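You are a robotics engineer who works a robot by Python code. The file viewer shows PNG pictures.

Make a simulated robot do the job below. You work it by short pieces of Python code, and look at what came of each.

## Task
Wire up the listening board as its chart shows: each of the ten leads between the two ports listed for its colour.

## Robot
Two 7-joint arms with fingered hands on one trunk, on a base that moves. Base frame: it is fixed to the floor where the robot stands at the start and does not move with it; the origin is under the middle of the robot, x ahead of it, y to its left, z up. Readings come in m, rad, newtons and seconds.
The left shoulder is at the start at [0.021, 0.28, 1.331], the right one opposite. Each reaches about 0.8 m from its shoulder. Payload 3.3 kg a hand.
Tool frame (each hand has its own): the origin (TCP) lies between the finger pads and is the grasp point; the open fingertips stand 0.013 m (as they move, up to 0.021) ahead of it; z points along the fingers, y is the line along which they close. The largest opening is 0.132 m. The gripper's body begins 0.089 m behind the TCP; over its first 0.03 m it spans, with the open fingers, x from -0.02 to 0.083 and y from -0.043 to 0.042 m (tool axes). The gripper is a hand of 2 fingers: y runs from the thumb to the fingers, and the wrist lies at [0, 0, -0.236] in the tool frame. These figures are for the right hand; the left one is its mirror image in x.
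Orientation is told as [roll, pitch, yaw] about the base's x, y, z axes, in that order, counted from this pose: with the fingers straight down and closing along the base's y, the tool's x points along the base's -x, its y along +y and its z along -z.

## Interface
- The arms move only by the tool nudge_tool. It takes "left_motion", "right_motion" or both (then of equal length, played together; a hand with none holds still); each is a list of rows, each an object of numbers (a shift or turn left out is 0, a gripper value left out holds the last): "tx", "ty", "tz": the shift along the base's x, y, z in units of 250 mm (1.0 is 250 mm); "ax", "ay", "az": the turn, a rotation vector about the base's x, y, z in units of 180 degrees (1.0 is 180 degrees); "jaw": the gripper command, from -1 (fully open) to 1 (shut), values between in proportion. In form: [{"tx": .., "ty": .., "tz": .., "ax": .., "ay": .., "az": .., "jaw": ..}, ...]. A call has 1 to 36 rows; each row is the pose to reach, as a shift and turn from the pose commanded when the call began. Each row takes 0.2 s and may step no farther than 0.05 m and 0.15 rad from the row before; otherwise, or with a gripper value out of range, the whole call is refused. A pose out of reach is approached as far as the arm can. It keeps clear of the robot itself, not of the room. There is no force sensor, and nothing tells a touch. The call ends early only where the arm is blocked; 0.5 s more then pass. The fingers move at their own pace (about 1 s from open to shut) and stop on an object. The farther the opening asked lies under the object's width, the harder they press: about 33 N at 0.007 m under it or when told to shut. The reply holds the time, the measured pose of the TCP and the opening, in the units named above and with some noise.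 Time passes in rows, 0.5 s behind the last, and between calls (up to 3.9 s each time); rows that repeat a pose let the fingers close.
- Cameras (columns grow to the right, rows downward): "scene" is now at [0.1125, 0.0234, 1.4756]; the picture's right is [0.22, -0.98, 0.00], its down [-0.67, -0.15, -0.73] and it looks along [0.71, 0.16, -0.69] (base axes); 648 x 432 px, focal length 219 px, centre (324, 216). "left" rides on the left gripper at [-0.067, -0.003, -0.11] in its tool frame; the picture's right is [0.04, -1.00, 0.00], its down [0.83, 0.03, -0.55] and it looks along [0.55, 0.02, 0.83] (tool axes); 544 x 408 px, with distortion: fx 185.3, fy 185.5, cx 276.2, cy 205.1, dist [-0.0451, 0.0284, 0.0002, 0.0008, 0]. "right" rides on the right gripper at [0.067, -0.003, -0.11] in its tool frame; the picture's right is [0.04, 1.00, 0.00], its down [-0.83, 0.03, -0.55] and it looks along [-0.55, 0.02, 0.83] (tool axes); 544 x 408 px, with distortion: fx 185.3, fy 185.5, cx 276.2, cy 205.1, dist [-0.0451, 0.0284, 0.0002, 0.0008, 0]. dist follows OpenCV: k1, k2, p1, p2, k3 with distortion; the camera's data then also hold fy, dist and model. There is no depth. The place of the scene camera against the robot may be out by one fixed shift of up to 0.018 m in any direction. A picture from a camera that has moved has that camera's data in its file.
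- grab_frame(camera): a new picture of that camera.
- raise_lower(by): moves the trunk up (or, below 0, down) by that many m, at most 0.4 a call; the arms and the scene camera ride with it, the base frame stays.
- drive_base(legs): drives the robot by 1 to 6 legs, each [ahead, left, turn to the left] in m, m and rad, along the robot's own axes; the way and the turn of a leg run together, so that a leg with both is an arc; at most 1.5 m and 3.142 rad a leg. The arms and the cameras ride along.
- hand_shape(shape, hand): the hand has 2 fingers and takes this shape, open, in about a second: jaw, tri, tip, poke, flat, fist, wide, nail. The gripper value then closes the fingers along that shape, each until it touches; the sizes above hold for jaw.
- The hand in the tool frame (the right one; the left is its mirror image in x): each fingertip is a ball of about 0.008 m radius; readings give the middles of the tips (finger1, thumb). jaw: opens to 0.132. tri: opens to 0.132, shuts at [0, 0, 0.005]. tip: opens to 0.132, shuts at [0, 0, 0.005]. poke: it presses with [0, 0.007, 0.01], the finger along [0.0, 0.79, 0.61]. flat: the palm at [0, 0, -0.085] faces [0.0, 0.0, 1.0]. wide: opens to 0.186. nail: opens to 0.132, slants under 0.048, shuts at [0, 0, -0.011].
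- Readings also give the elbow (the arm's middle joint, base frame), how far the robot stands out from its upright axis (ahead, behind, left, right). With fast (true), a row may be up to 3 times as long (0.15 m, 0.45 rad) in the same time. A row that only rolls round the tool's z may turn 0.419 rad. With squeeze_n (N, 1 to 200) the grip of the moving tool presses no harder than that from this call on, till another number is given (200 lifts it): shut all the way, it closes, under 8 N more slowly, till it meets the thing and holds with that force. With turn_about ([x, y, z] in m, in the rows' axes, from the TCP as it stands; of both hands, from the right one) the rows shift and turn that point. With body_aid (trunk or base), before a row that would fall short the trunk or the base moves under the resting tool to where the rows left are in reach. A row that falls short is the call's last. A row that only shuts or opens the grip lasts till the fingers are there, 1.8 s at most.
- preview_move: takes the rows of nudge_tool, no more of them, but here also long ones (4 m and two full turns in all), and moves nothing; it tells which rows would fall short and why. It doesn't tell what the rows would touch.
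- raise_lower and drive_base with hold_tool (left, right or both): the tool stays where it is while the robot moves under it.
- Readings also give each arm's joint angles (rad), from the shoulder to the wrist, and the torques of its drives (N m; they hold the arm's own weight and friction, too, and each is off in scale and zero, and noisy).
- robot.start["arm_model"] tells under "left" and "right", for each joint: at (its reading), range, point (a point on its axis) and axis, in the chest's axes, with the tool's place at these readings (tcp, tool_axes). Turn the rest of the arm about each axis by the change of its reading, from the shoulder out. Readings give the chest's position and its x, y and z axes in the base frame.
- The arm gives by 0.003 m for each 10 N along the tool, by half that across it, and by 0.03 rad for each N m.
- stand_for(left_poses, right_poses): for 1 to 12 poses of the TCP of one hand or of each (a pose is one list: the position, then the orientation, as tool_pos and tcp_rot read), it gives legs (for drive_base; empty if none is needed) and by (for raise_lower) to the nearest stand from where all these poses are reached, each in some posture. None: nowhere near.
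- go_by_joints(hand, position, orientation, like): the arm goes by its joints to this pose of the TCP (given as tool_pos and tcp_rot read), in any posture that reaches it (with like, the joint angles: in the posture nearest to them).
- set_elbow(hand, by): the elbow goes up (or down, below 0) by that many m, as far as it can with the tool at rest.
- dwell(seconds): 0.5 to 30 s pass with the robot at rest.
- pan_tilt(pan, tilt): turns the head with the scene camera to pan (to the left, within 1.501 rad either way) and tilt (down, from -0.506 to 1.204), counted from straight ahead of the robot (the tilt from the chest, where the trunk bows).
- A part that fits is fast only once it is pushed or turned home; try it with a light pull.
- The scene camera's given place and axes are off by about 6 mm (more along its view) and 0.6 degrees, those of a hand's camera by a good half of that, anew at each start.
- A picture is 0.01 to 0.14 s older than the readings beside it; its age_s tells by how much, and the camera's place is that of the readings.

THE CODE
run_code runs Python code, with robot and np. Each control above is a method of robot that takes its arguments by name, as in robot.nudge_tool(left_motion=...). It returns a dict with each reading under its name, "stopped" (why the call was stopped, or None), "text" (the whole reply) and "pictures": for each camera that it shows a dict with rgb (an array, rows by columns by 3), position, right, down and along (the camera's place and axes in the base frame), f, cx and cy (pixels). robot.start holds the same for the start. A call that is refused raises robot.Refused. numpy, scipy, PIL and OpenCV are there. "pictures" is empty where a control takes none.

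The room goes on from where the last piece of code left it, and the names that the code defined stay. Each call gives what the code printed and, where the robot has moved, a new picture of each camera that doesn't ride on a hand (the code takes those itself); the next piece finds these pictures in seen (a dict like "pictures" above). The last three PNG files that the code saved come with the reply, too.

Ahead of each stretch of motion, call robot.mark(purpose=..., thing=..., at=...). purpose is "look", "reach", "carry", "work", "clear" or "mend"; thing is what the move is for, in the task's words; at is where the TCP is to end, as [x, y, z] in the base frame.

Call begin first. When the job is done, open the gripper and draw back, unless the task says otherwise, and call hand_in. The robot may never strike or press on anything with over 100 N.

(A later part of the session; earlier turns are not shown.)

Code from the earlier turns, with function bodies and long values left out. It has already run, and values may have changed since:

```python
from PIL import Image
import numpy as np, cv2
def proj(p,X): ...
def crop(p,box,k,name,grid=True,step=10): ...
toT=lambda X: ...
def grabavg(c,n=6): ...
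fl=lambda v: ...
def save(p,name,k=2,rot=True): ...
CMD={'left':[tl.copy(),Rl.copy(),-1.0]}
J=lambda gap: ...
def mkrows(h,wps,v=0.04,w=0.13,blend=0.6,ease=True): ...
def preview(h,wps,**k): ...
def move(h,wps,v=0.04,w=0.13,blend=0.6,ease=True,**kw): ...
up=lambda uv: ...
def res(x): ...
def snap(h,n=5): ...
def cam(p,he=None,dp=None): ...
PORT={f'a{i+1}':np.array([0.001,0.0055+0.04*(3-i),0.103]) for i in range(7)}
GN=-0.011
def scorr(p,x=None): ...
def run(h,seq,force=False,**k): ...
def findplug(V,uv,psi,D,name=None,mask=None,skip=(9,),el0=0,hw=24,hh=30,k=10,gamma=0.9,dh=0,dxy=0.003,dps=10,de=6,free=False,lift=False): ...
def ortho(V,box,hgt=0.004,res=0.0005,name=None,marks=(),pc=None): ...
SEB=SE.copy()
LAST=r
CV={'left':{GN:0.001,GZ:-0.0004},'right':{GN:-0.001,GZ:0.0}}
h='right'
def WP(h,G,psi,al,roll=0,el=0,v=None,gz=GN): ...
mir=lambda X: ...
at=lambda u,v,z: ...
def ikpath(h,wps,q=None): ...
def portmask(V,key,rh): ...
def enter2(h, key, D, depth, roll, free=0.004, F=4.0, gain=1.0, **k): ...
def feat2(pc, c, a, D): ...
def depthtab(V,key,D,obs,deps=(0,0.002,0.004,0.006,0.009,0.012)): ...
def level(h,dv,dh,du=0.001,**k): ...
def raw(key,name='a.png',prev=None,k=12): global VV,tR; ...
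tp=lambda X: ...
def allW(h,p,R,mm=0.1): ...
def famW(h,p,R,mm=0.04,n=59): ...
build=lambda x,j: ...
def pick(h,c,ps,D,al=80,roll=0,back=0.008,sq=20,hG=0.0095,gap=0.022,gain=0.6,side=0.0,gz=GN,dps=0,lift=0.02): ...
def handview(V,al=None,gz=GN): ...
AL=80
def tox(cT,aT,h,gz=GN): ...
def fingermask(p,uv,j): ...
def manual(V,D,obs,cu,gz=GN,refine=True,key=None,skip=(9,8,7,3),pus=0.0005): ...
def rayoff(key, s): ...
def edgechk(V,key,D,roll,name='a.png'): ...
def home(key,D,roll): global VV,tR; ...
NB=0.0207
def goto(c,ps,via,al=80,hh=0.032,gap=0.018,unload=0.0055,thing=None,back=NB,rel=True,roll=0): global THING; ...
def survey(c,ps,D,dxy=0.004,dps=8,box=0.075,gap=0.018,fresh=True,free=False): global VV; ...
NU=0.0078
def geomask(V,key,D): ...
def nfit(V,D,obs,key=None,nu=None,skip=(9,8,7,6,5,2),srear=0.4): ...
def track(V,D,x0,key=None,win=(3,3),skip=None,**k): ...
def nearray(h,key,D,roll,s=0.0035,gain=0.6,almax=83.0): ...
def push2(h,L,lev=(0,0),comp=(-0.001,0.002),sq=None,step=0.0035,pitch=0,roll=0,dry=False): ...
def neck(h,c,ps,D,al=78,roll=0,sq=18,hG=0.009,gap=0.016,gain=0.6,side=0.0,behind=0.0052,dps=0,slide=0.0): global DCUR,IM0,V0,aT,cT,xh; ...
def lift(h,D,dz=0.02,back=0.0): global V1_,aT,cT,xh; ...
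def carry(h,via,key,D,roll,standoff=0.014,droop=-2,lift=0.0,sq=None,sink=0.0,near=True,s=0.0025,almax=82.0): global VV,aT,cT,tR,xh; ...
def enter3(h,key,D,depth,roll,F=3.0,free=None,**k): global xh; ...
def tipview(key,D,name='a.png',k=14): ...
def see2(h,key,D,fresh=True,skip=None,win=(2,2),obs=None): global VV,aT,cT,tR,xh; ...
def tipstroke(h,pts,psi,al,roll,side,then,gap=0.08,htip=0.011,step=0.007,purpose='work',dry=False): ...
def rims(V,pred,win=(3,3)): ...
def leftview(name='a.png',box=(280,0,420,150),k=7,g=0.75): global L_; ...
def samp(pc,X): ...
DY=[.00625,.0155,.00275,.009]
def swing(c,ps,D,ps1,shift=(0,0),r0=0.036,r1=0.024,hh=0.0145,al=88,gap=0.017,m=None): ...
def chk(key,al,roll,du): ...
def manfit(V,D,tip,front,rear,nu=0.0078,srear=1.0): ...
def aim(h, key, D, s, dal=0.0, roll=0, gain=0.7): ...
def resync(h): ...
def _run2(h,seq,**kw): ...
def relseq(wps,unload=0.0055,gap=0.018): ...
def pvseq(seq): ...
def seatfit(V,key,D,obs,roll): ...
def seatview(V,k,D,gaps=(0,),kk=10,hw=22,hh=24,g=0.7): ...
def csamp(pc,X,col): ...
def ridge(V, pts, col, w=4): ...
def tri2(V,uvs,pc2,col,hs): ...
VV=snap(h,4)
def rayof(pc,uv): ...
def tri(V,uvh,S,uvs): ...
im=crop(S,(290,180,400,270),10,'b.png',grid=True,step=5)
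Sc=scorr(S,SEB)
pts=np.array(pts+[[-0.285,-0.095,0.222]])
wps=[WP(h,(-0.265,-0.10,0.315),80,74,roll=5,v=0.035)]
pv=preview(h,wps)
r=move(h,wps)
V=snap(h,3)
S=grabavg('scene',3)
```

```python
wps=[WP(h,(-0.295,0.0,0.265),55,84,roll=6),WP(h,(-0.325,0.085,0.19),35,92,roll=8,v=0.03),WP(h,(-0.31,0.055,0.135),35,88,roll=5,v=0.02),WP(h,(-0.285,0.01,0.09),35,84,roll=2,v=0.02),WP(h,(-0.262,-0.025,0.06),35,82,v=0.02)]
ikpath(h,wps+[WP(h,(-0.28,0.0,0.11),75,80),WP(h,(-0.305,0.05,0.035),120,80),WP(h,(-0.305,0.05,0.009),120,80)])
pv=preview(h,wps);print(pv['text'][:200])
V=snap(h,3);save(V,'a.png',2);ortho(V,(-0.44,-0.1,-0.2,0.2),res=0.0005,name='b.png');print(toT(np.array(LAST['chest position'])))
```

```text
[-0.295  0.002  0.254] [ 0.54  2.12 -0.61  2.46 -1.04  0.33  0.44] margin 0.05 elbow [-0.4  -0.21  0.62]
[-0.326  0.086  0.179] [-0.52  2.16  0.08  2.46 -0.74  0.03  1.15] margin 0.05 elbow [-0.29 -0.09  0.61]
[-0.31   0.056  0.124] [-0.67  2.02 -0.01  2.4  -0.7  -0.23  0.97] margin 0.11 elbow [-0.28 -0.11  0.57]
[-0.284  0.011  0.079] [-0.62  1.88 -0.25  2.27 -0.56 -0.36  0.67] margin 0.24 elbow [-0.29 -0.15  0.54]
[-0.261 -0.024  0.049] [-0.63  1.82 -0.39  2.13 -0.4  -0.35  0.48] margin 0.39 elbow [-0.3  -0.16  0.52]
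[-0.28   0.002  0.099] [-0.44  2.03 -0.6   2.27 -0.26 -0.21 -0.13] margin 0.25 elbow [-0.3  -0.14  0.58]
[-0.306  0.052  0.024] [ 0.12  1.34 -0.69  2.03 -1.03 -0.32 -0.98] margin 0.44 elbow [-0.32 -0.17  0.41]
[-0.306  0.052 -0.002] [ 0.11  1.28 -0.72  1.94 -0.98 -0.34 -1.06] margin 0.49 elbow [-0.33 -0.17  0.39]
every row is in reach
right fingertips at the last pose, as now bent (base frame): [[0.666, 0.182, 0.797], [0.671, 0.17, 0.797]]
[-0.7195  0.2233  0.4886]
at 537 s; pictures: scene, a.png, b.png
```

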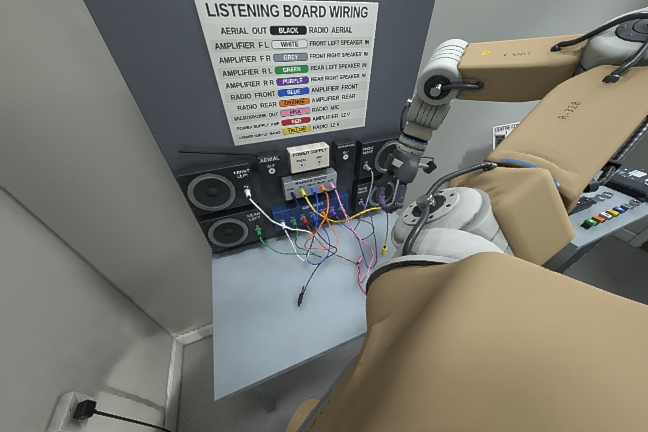

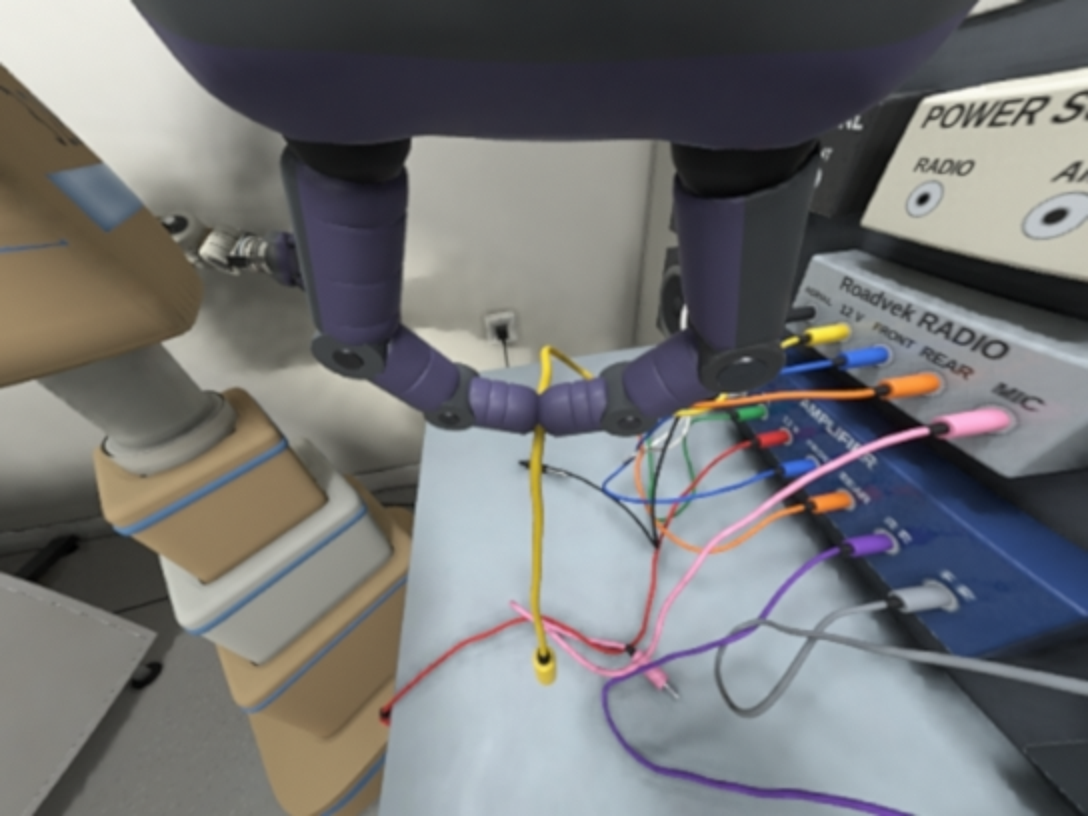

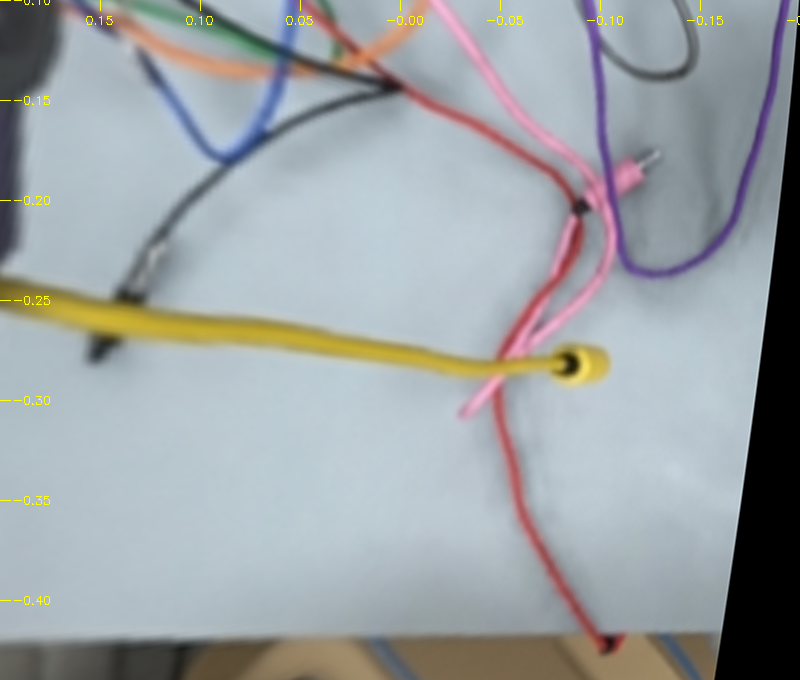

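```python
wps=[WP(h,(-0.285,0.02,0.265),52,86,roll=6),WP(h,(-0.297,0.125,0.195),25,92,roll=6,v=0.03),WP(h,(-0.295,0.125,0.172),25,92,roll=6,v=0.012),WP(h,(-0.285,0.09,0.13),25,88,roll=4,v=0.02),WP(h,(-0.272,0.045,0.09),25,84,roll=2,v=0.02),WP(h,(-0.255,0.005,0.06),25,82,v=0.02)]
ikpath(h,wps)
pv=preview(h,wps);print(pv['text'][:200]);assert 'every row' in pv['text']
robot.mark(purpose='carry',thing='yellow lead',at=fl(wps[-1][0]))
r=move(h,wps);print(r['right_joint torques'],r['right_finger_gap'])
V=snap(h,3);save(V,'a.png',2)
S=grabavg('scene',3);crop(S,(260,200,400,350),7,'b.png',grid=True);leftview('c.png',box=(280,0,440,200),k=5)
```

```text
[-0.285  0.021  0.254] [ 0.32  2.09 -0.39  2.42 -1.04  0.33  0.57] margin 0.09 elbow [-0.37 -0.19  0.62]
[-0.298  0.126  0.184] [-0.7   2.23  0.35  2.34 -0.81  0.09  1.41] margin 0.17 elbow [-0.27 -0.06  0.61]
[-0.296  0.126  0.161] [-0.82  2.21  0.39  2.3  -0.8   0.03  1.37] margin 0.21 elbow [-0.26 -0.06  0.59]
[-0.285  0.091  0.119] [-0.88  2.16  0.22  2.3  -0.68 -0.19  1.24] margin 0.21 elbow [-0.26 -0.07  0.57]
[-0.271  0.046  0.079] [-0.92  2.04  0.05  2.24 -0.54 -0.36  1.02] margin 0.23 elbow [-0.26 -0.1   0.54]
[-0.254  0.006  0.049] [-0.95  1.87 -0.    2.13 -0.5  -0.4   0.8 ] margin 0.2 elbow [-0.28 -0.13  0.51]
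every row is in reach
right fingertips at the last pose, as now bent (base frame): [[0.682, 0.21, 0.797], [0.684, 0.197, 0.797]]
t=542.3 rows=21 T=[-0.2533  0.0057  0.0505] err(mm)=[0.3 0.1 1.4] rot=[-0.003  0.001  0.001] gap=0.0 q=[-0.939, 1.768, 0.084, 2.138, -0.623, -0.422, 0.757]
[6.99, 8.42, 2.95, 1.65, 0.1, -0.04, -0.16] 0.0
at 543 s; pictures: scene, a.png, b.png, c.png
```

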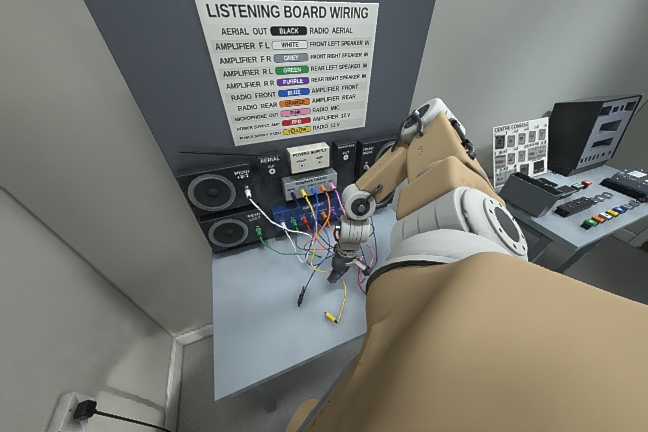

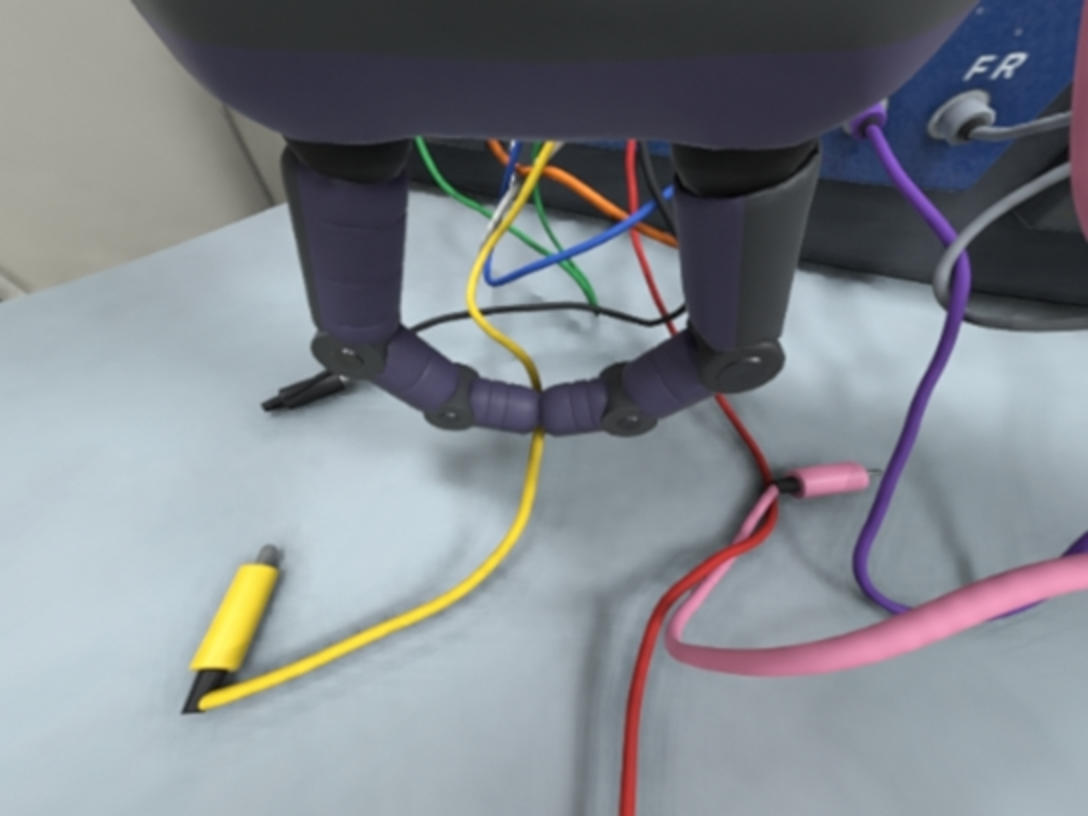

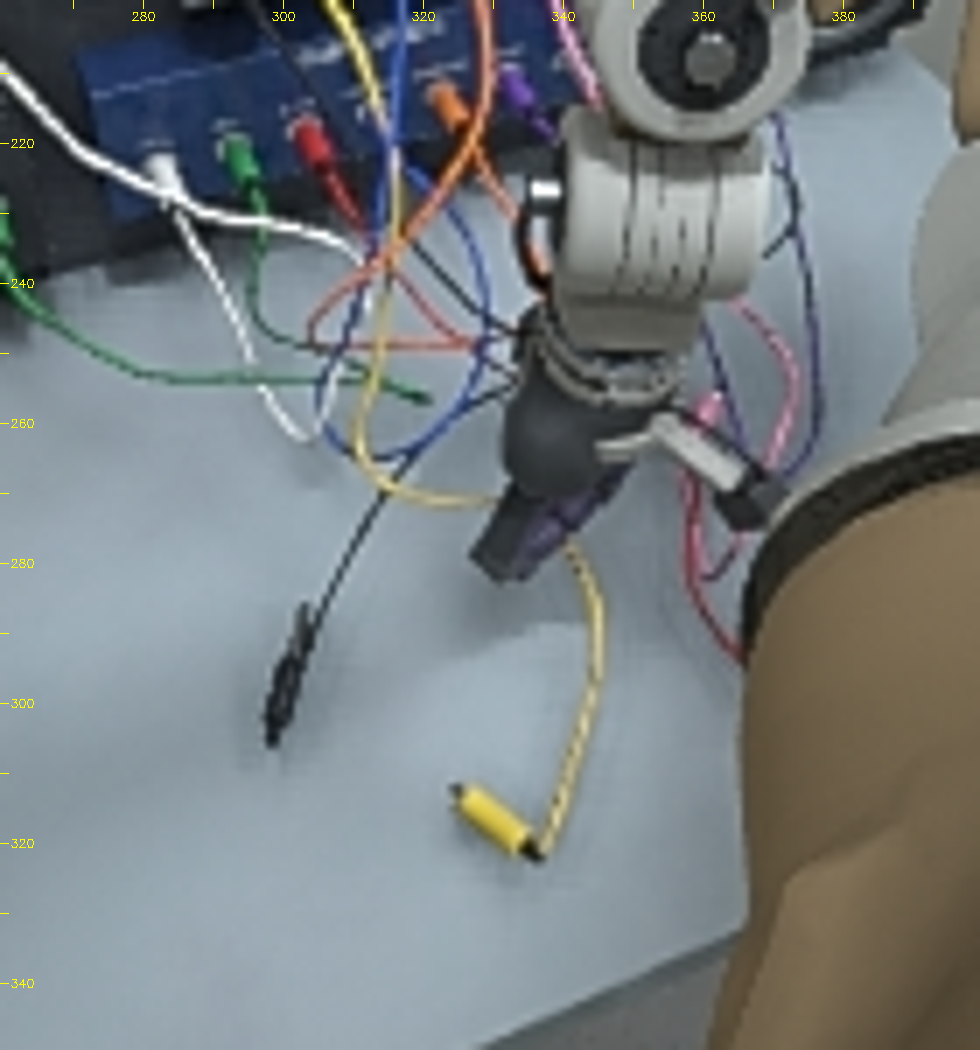

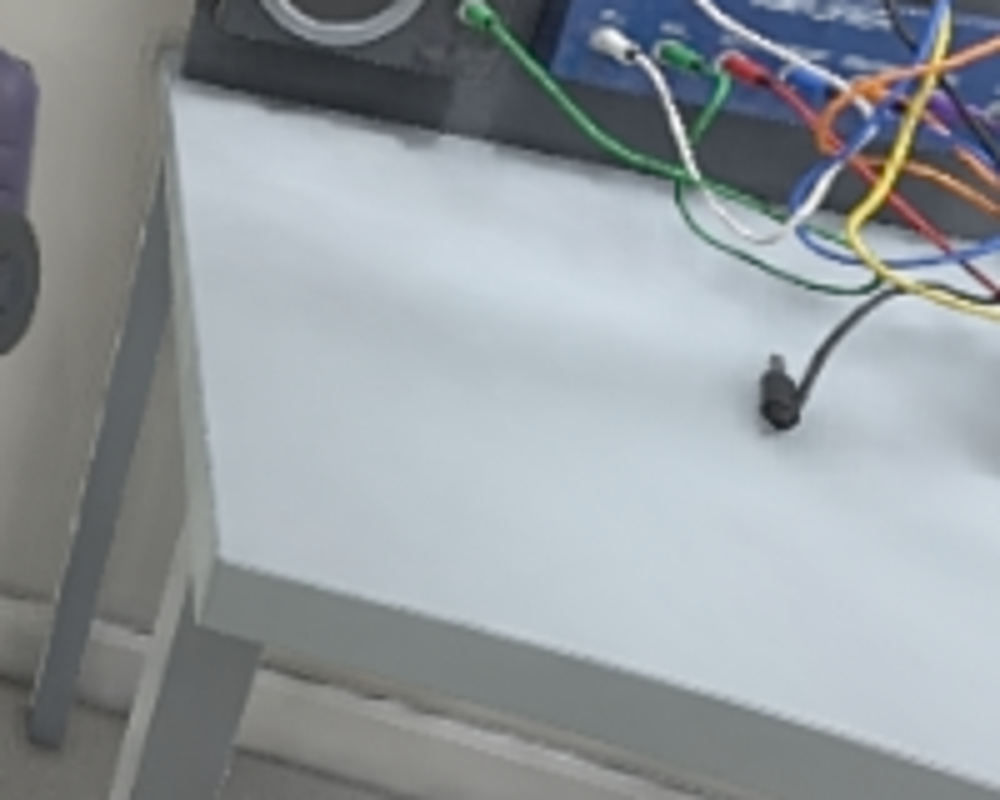

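```python
V=snap(h,4);c,ps,el,im=findplug(V,(118,308),45,DY,mask=fingermask,skip=(9,8),dxy=0.004,dps=14,de=3,k=8,hw=40,hh=50)
o=ortho(V,(-0.42,-0.12,-0.16,0.16),res=0.0004,name='b.png');Image.fromarray(im).save('a.png')
print('pink turn',tri(V,(338,318),S,(360.5,282.5)),tri(V,(450,318),S,(367,270)),tri(V,(543,285),S,(372,258)))
print('red',tri(V,(320,330),S,(358.5,280)),tri(V,(314,400),S,(362,289)))
```

```text
plug [-0.3522  0.0683  0.0075] psi,el [46.6 -2.9] [] rms 0.26 score 37.8
pink turn (array([-0.2909, -0.0573,  0.0307]), 0.0019) (array([-0.2979, -0.0665,  0.0975]), 0.0043) (array([-0.2424, -0.1275,  0.0609]), 0.0064)
red (array([-0.312 , -0.0414,  0.0821]), 0.0097) (array([-0.3271, -0.0495,  0.0569]), 0.0107)
at 543 s; pictures: b.png, a.png
```

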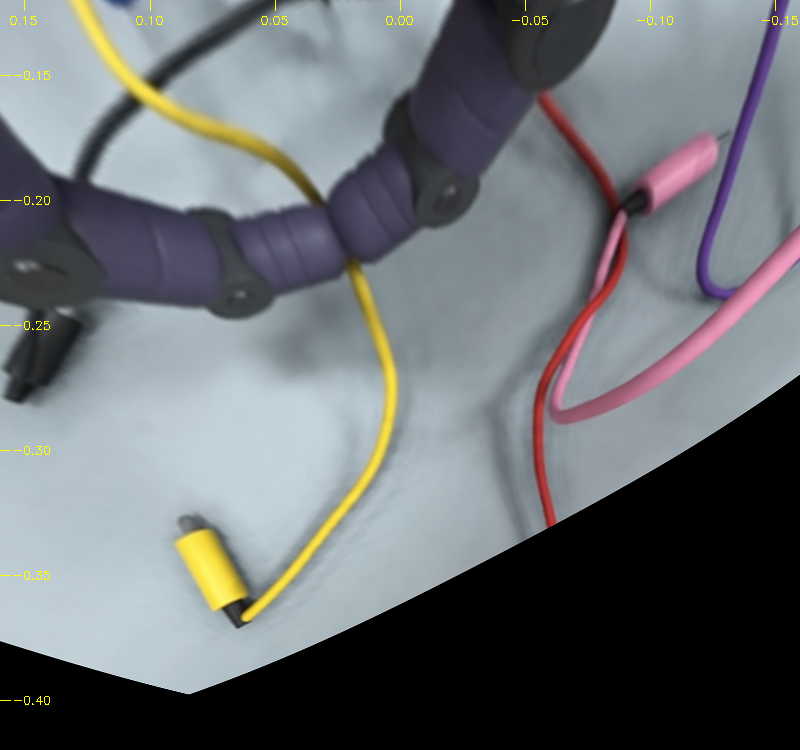

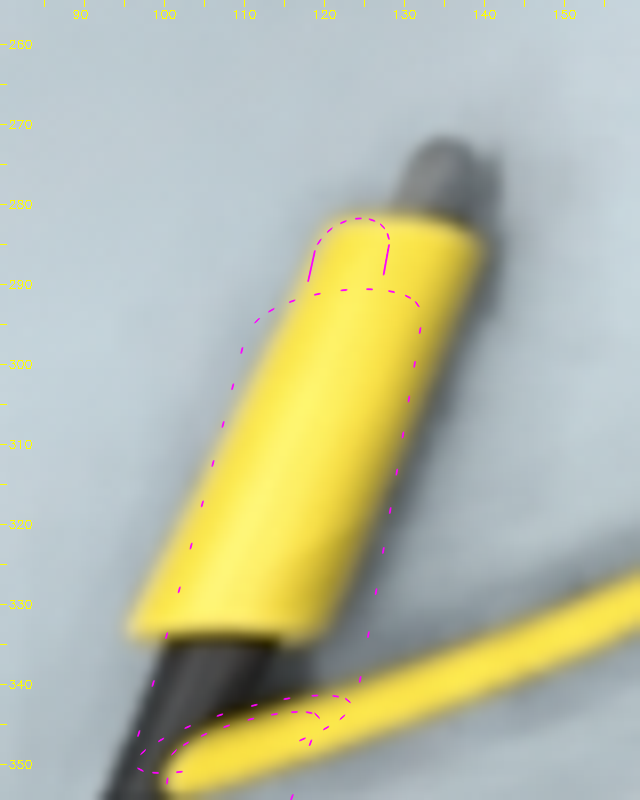

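```python
wps=[WP(h,(-0.235,-0.028,0.072),52,82,v=0.012)]
ikpath(h,wps)
pv=preview(h,wps);print(pv['text'][:200]);assert 'every row' in pv['text']
robot.mark(purpose='carry',thing='yellow lead',at=fl(wps[-1][0]))
r=move(h,wps,w=0.1);print(r['right_joint torques'],r['right_finger_gap'])
V=snap(h,3);save(V,'a.png',2);o=ortho(V,(-0.42,-0.12,-0.16,0.16),res=0.0004,name='b.png')
```

```text
[-0.234 -0.027  0.061] [-0.65  1.93 -0.42  2.04 -0.29 -0.18  0.2 ] margin 0.47 elbow [-0.29 -0.14  0.55]
every row is in reach
right fingertips at the last pose, as now bent (base frame): [[0.69, 0.172, 0.809], [0.698, 0.161, 0.809]]
t=544.6 rows=7 T=[-0.233  -0.0264  0.0599] err(mm)=[ 1.1  0.4 -1.2] rot=[-0.     0.002  0.003] gap=0.0 q=[-0.508, 1.85, -0.468, 2.04, -0.41, -0.183, 0.159]
[6.63, 14.56, 2.41, 0.71, 0.27, 0.16, -0.12] 0.0
at 545 s; pictures: scene, a.png, b.png
```

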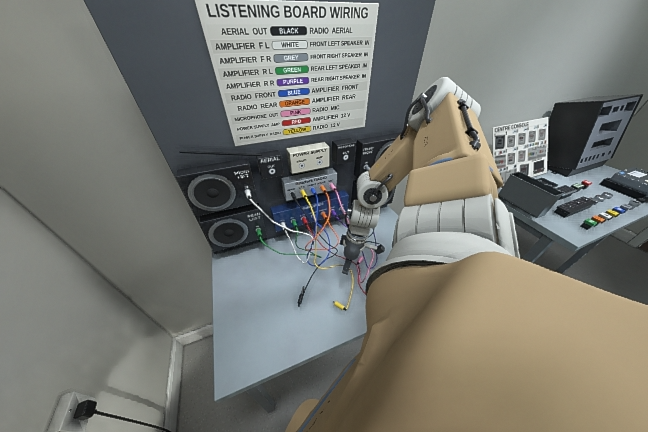

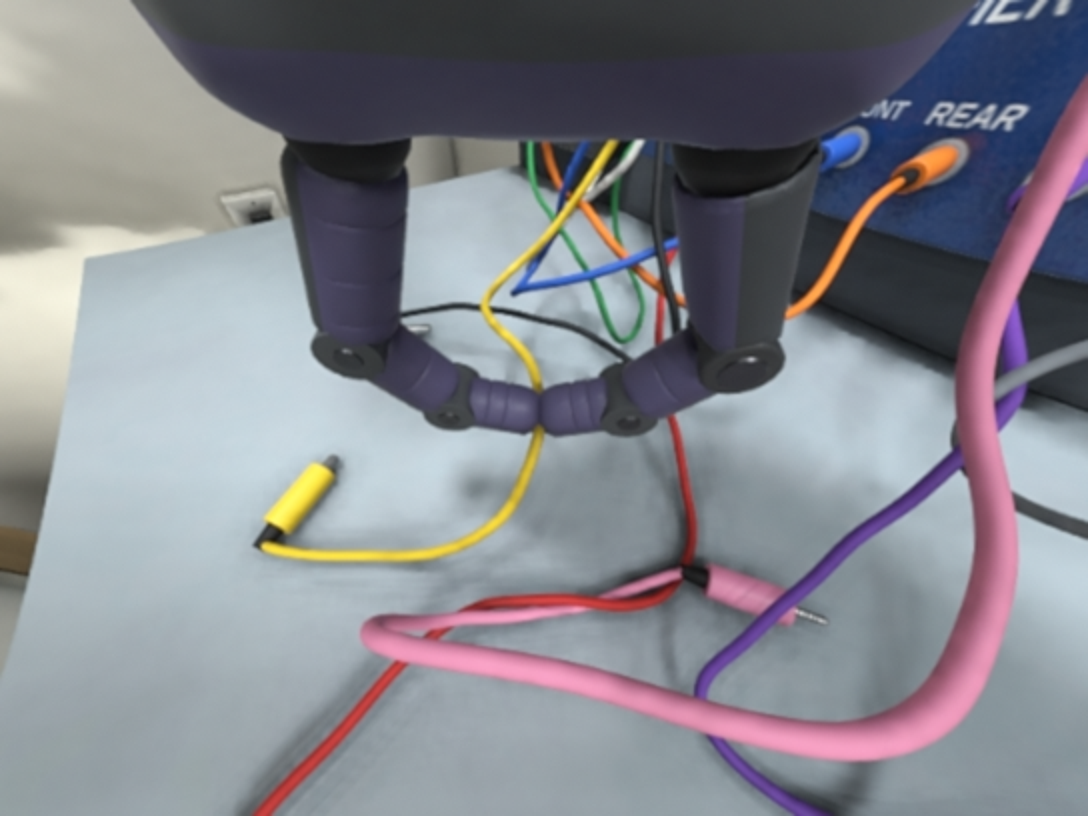

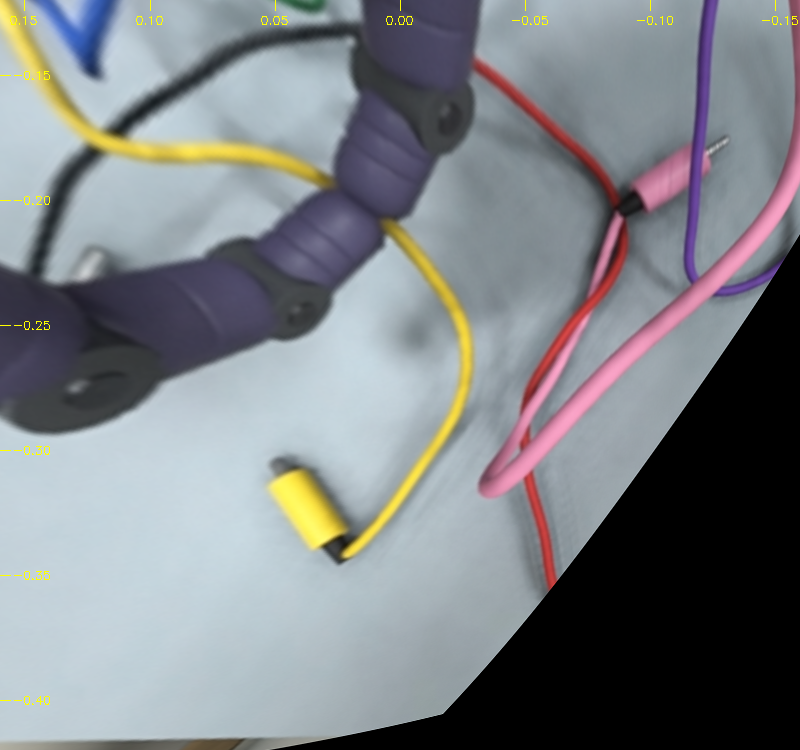

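```python
c,ps,el,im=findplug(V,(151,249),33,DY,mask=fingermask,skip=(9,8),dxy=0.004,dps=10,de=3,k=8,hw=40,hh=40,name='a.png')
print(AL,NB,GN,CV[h][GN],NU)
for ps_,al in [(33,80),(50,80),(80,80)]:
    a=np.array([np.cos(np.radians(ps_)),np.sin(np.radians(ps_)),0]);Jn=np.array([-0.344,0.023,0]);G=Jn+0.0056*a
    ikpath(h,[WP(h,G+[0,0,0.032],ps_,al),WP(h,G+[0,0,0.009],ps_,al)])
```

```text
plug [-0.3226  0.0336  0.0072] psi,el [36.2 -1.8] [] rms 0.36 score 55.9
80 0.0207 -0.011 -0.001 0.0078
[-0.338  0.027  0.021] [-0.29  1.36 -0.55  2.29 -0.77 -0.8   0.51] margin 0.22 elbow [-0.34 -0.19  0.41]
[-0.338  0.027 -0.002] [-0.32  1.29 -0.56  2.21 -0.69 -0.81  0.38] margin 0.31 elbow [-0.35 -0.2   0.39]
[-0.339  0.029  0.021] [-0.36  1.4  -0.52  2.27 -0.67 -0.71  0.16] margin 0.24 elbow [-0.34 -0.2   0.42]
[-0.339  0.029 -0.002] [-0.38  1.32 -0.52  2.19 -0.63 -0.72  0.05] margin 0.32 elbow [-0.35 -0.2   0.4 ]
[-0.343  0.03   0.021] [-0.36  1.45 -0.52  2.23 -0.65 -0.55 -0.37] margin 0.28 elbow [-0.34 -0.2   0.43]
[-0.343  0.03  -0.002] [-0.35  1.36 -0.54  2.15 -0.64 -0.56 -0.45] margin 0.36 elbow [-0.35 -0.2   0.41]
at 545 s; pictures: a.png
```

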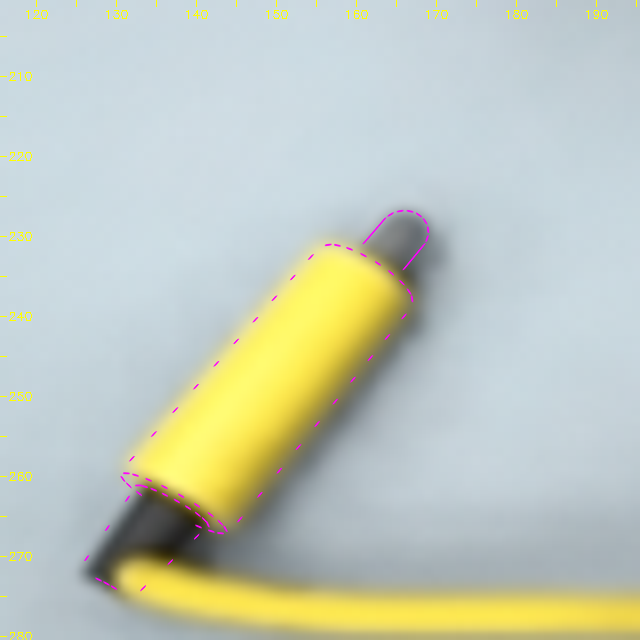

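```python
THING='yellow lead'
p,R,_=CMD[h]
via=[(p,R,J(0.018)),WP(h,(-0.245,-0.018,0.085),50,82,v=0.015),WP(h,(-0.31,0.02,0.07),40,80,v=0.03)]
r=goto(c,ps,via,al=80,hh=0.034,rel=False,back=0.012)
c,ps,el=survey(c,ps,DY,dxy=0.012,dps=12)
```

```text
[-0.234 -0.027  0.061] [-0.52  1.84 -0.45  2.04 -0.42 -0.19  0.16] margin 0.48 elbow [-0.3  -0.16  0.53]
[-0.244 -0.017  0.074] [-0.48  1.88 -0.47  2.12 -0.43 -0.23  0.25] margin 0.39 elbow [-0.3  -0.16  0.55]
[-0.309  0.021  0.059] [-0.56  1.56 -0.22  2.33 -0.76 -0.61  0.49] margin 0.18 elbow [-0.32 -0.19  0.47]
[-0.331  0.028  0.023] [-0.44  1.3  -0.32  2.28 -0.87 -0.77  0.44] margin 0.24 elbow [-0.36 -0.2   0.4 ]
every row is in reach
t=547.1 rows=8 T=[-0.3319  0.0281  0.0241] err(mm)=[-0.5 -0.3  0.9] rot=[0.004 0.003 0.001] gap=0.0182 q=[-0.525, 1.299, -0.222, 2.297, -0.885, -0.761, 0.442]
plug [-0.3239  0.0337  0.007 ] psi,el [30.1 -1. ] [] rms 0.23 score 44.7
at 547 s; pictures: scene, a.png, b.png
```

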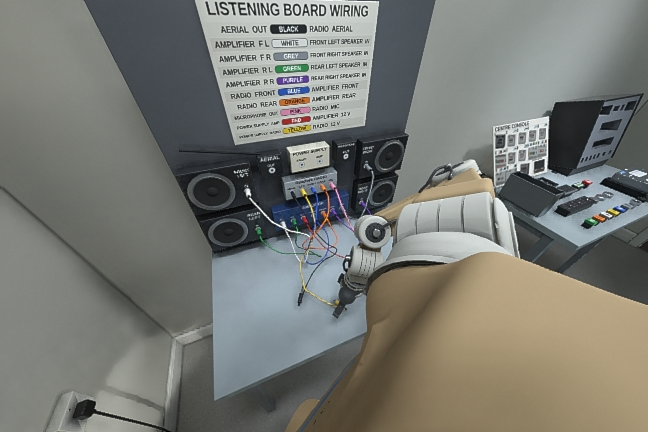

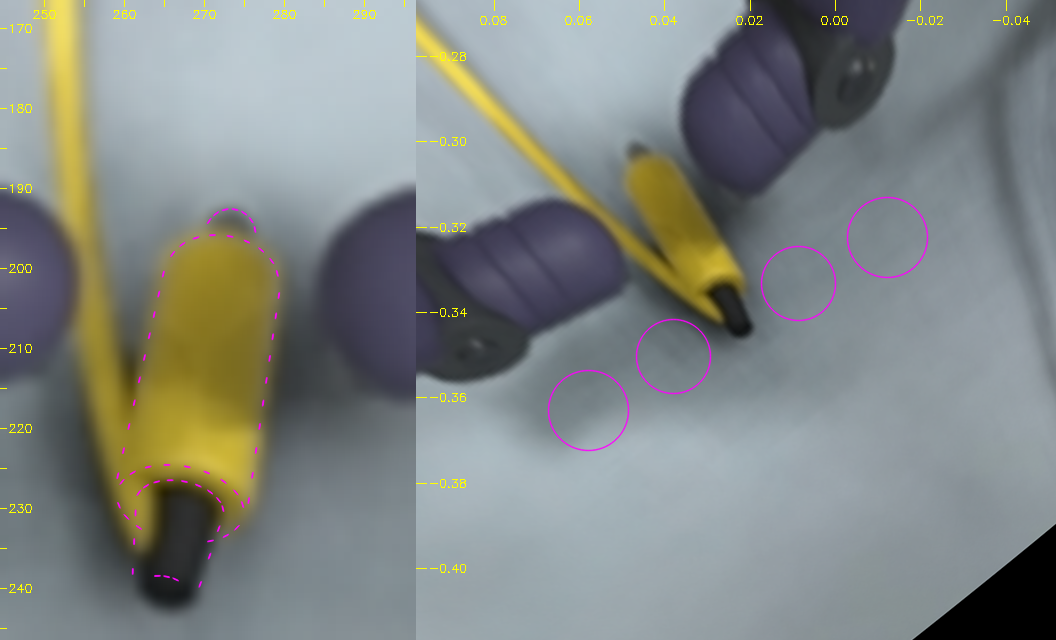

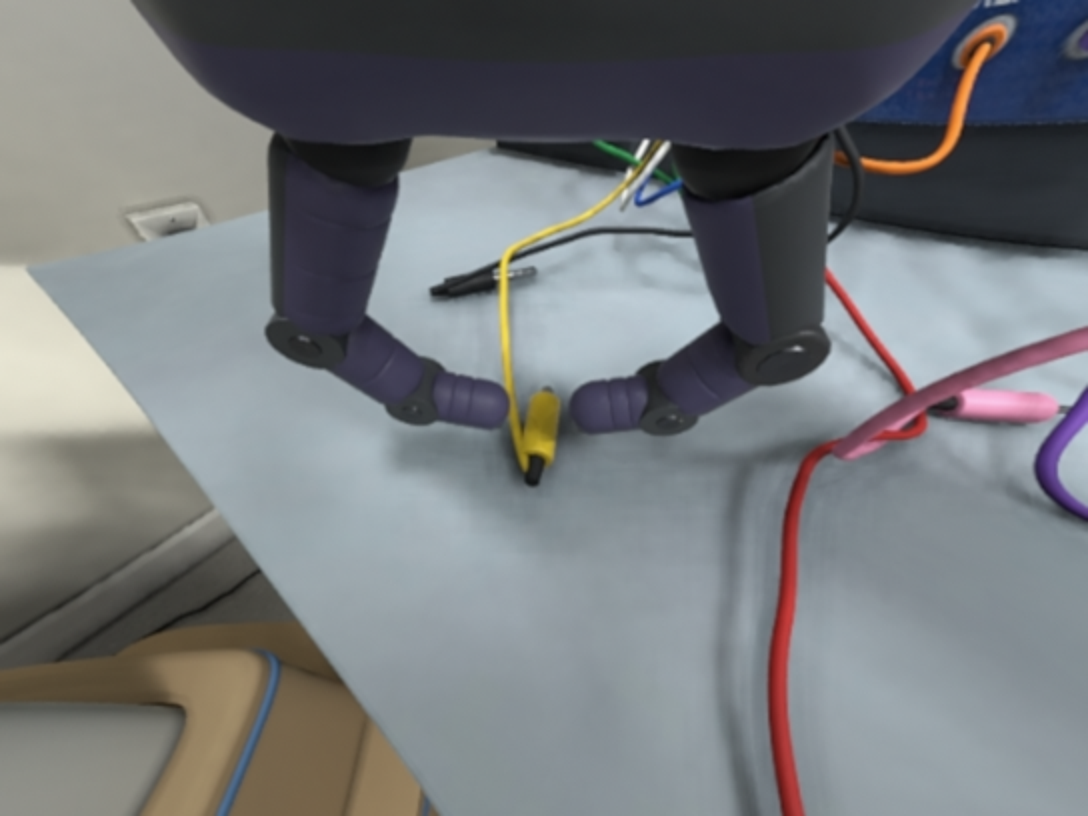

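```python
S=grabavg('scene',8);Sc=scorr(S,SEB);crop(S,(290,260,360,330),14,'a.png',grid=True,step=5)
pts=ridge(VV,[(519,450),(512,400),(506,350),(503,300),(505,262)],(230,200,40))
X=tri2(VV,pts,Sc,(230,200,40),np.linspace(-0.004,0.03,35));print(X.round(4))
w=swing(c,ps,DY,-95,al=86);ikpath(h,w[::3]+w[-1:])
a=np.array([np.cos(np.radians(-75)),np.sin(np.radians(-75)),0]);ikpath(h,w+[WP(h,np.array([-0.347,0.015,0.009])+0.0056*a,-75,80)]) if 0 else None
```

```text
[[-0.3409  0.0282  0.0159]
 [-0.3263  0.0433 -0.0006]
 [-0.3244  0.0474  0.0053]
 [-0.3235  0.0484  0.014 ]
 [-0.3243  0.049   0.0233]
 [-0.3091  0.0641  0.0135]
 [-0.2996  0.0736  0.0124]
 [-0.2933  0.0796  0.0157]
 [-0.286   0.0865  0.0185]
 [-0.2758  0.0959  0.0196]
 [-0.2692  0.1017  0.022 ]
 [-0.2632  0.1068  0.0252]]
[-0.315  0.04   0.004] [ 0.01  1.21 -0.61  2.12 -1.15 -0.67  0.68] margin 0.32 elbow [-0.33 -0.17  0.37]
[-0.31   0.026  0.004] [ 0.08  1.27 -0.73  2.11 -1.09 -0.66  1.1 ] margin 0.38 elbow [-0.33 -0.17  0.38]
[-0.311  0.011  0.004] [ 0.11  1.31 -0.81  2.12 -1.06 -0.65  1.51] margin 0.4 elbow [-0.32 -0.17  0.39]
[-0.319 -0.002  0.004] [ 0.14  1.34 -0.87  2.13 -1.05 -0.65  1.94] margin 0.38 elbow [-0.32 -0.17  0.4 ]
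[-0.332 -0.007  0.004] [ 0.17  1.34 -0.92  2.15 -1.07 -0.65  2.38] margin 0.36 elbow [-0.32 -0.17  0.4 ]
[-0.345 -0.006  0.004] [ 0.18  1.32 -0.93  2.17 -1.11 -0.64  2.83] margin 0.17 elbow [-0.32 -0.17  0.4 ]
[-0.348 -0.004  0.004] [ 0.19  1.31 -0.94  2.17 -1.12 -0.64  2.98] margin 0.02 elbow [-0.32 -0.17  0.4 ]
at 547 s; pictures: a.png
```

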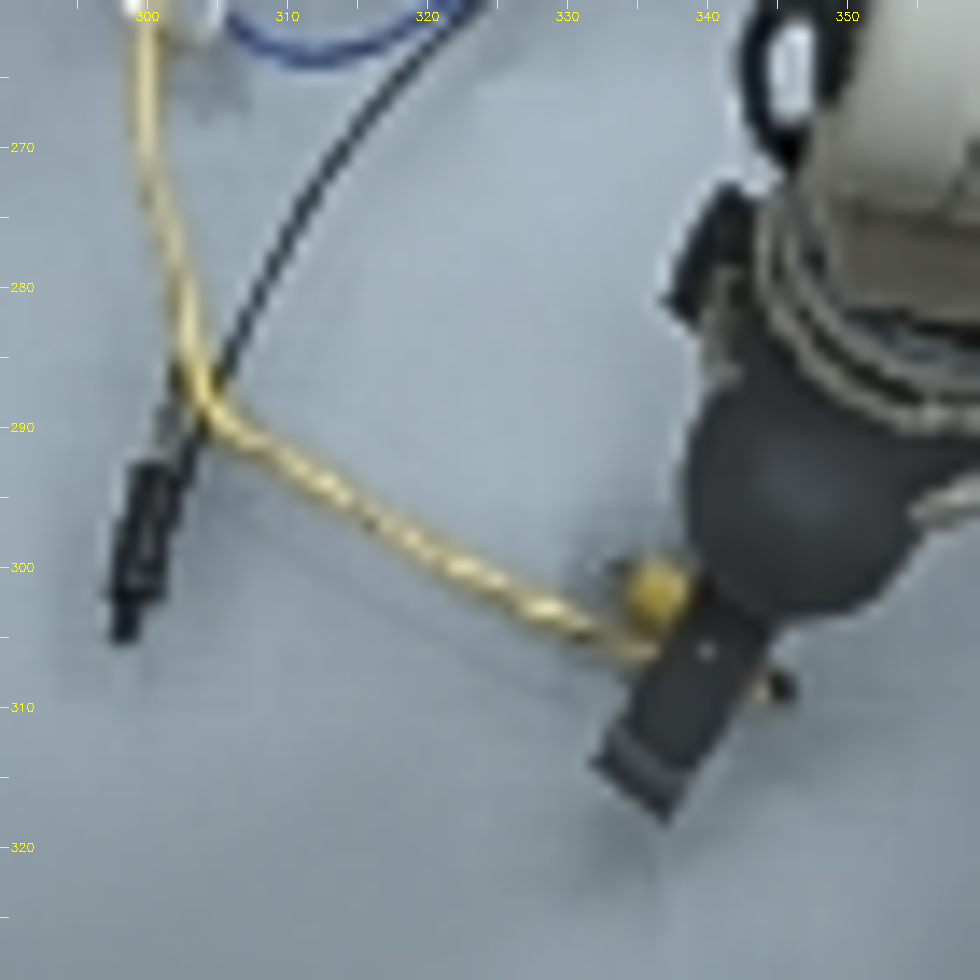

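```python
w=swing(c,ps,DY,-72,r0=0.036,r1=0.034,al=86,hh=0.014)
pre=(w[0][0]+[0,0,0.012],w[0][1],w[0][2],0.015)
wps=[pre,w[0]+(0.008,)]+[x+(0.012,) for x in w[1:]]
seq=mkrows(h,wps,w=0.14,blend=0.35);assert pvseq(seq)
robot.mark(purpose='reach',thing='yellow lead',at=fl(w[-1][0]))
r=run(h,seq);print(r['right_joint torques'])
VV=snap(h,3);save(VV,'b.png',2);ortho(VV,(-0.42,-0.26,-0.08,0.08),res=0.00025,name='a.png')
```

```text
17 every row is in reach
t=551.4 rows=17 T=[-0.336  -0.0124  0.0028] err(mm)=[-0.9 -0.  -0.2] rot=[-0.003 -0.004 -0.001] gap=0.0178 q=[-0.257, 1.211, -0.368, 2.143, -1.25, -0.691, 2.461]
[4.16, 11.99, 3.27, 2.43, -0.06, 0.16, -0.14]
at 551 s; pictures: scene, b.png, a.png
```

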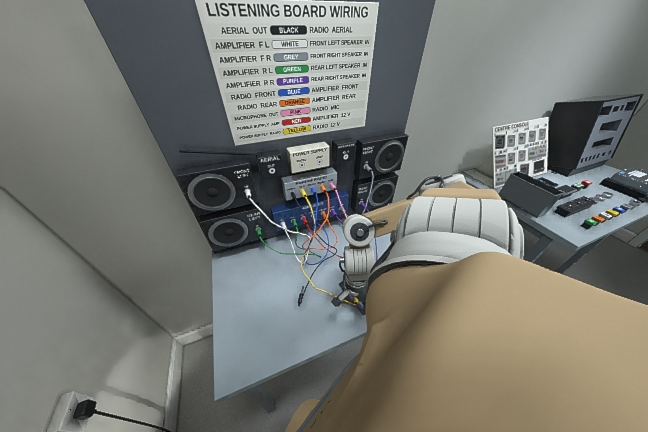

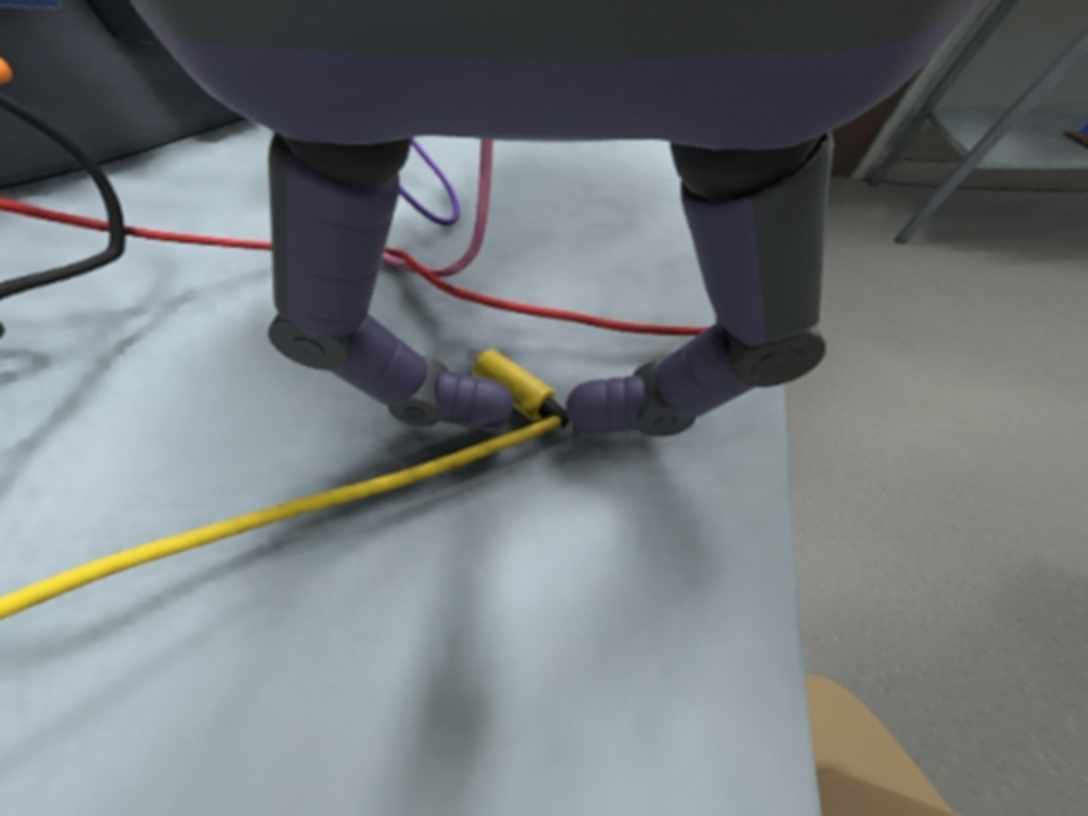

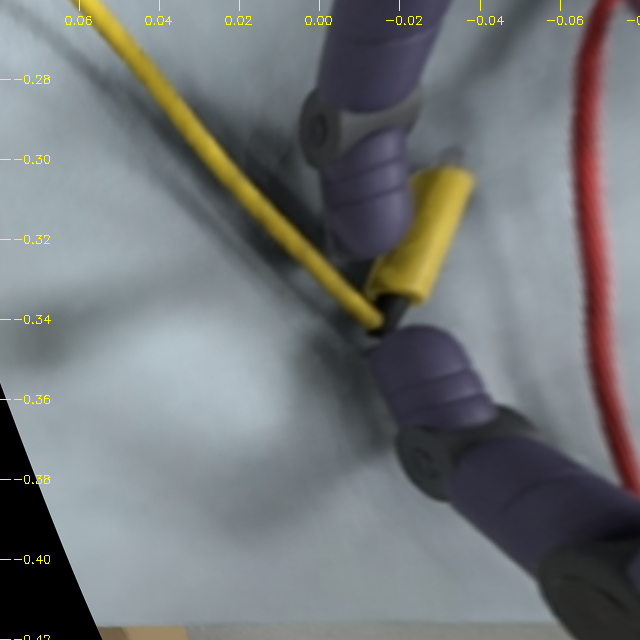

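```python
c,ps,el,im=findplug(VV,(257,190),-22,DY,mask=fingermask,skip=(9,8),dxy=0.004,dps=10,de=3,k=8,hw=40,hh=40,name='a.png')
ax=lambda p:np.array([np.cos(np.radians(p)),np.sin(np.radians(p)),0]);lt=lambda p:ax(p+90)
P=c-0.0155*ax(ps);print(P, 'left ball rel',[(np.array([-0.320,-0.0067,0])-P)@x for x in(ax(ps),lt(ps))])
S=grabavg('scene',6);Sc=scorr(S,SEB)
```

```text
plug [-0.3215 -0.0213  0.0071] psi,el [-23.7  -1.3] [] rms 0.3 score 41.8
[-0.3357 -0.0151  0.0071] left ball rel [np.float64(0.01096079080573076), np.float64(0.01399310948170937)]
at 551 s; pictures: a.png
```

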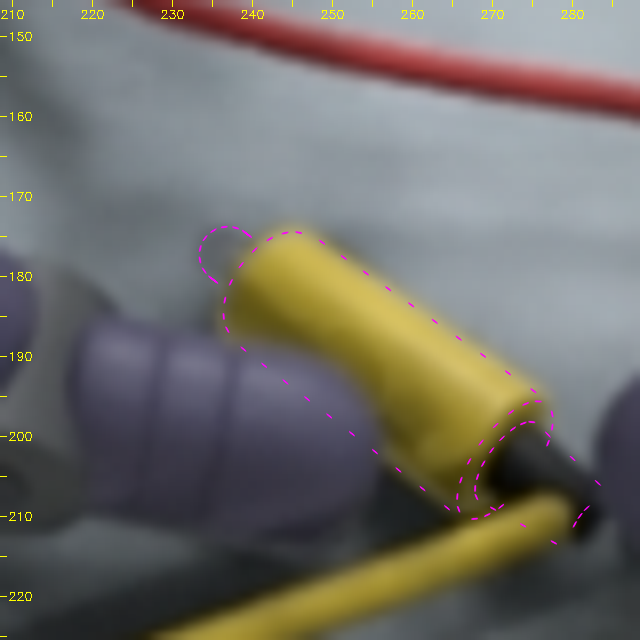

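```python
def LB(th,ra,rl,psi,gap,hh=0.014,al=86,P=P):
    b=P+ra*ax(th)+rl*lt(th);G=b-(gap/2+0.008)*lt(psi)-CV[h][GN]*lt(psi);G[2]=hh;w=WP(h,G,psi,al);return (w[0],w[1],J(gap),0.01)
wps=[LB(-23.7,0.018,0.0155,-64,0.018),LB(-23.7,0.026,0.0145,-62,0.018),LB(-36,0.026,0.0125,-76,0.018),LB(-50,0.026,0.0125,-90,0.018),LB(-62,0.0255,0.0125,-93,0.0145),LB(-74,0.025,0.0125,-93,0.012)]
ikpath(h,wps)
seq=mkrows(h,wps,w=0.12,blend=0.3);assert pvseq(seq)
robot.mark(purpose='reach',thing='yellow lead',at=fl(wps[-1][0]))
r=run(h,seq);print(r['right_joint torques'])
VV=snap(h,3);save(VV,'b.png',2);ortho(VV,(-0.42,-0.26,-0.1,0.06),res=0.00025,name='a.png')
```

```text
[-0.327 -0.016  0.003] [-0.12  1.3  -0.58  2.12 -1.11 -0.64  2.3 ] margin 0.36 elbow [-0.34 -0.18  0.39]
[-0.32  -0.02   0.003] [-0.07  1.34 -0.65  2.1  -1.05 -0.61  2.24] margin 0.41 elbow [-0.33 -0.18  0.4 ]
[-0.323 -0.025  0.003] [-0.05  1.36 -0.69  2.1  -1.04 -0.59  2.49] margin 0.42 elbow [-0.33 -0.18  0.41]
[-0.325 -0.028  0.003] [-0.08  1.36 -0.65  2.09 -1.05 -0.57  2.73] margin 0.27 elbow [-0.33 -0.18  0.41]
[-0.327 -0.032  0.003] [-0.15  1.36 -0.6   2.09 -1.04 -0.57  2.76] margin 0.24 elbow [-0.33 -0.19  0.41]
[-0.33  -0.036  0.003] [-0.24  1.36 -0.52  2.1  -1.03 -0.57  2.75] margin 0.25 elbow [-0.34 -0.19  0.41]
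8 every row is in reach
t=553.5 rows=8 T=[-0.3293 -0.0362  0.002 ] err(mm)=[ 0.5 -0.4 -1. ] rot=[-0.001  0.001 -0.   ] gap=0.0117 q=[-0.4, 1.299, -0.286, 2.101, -1.119, -0.595, 2.724]
[2.56, 13.51, 3.23, 2.24, -0.02, 0.13, -0.15]
at 553 s; pictures: scene, b.png, a.png
```

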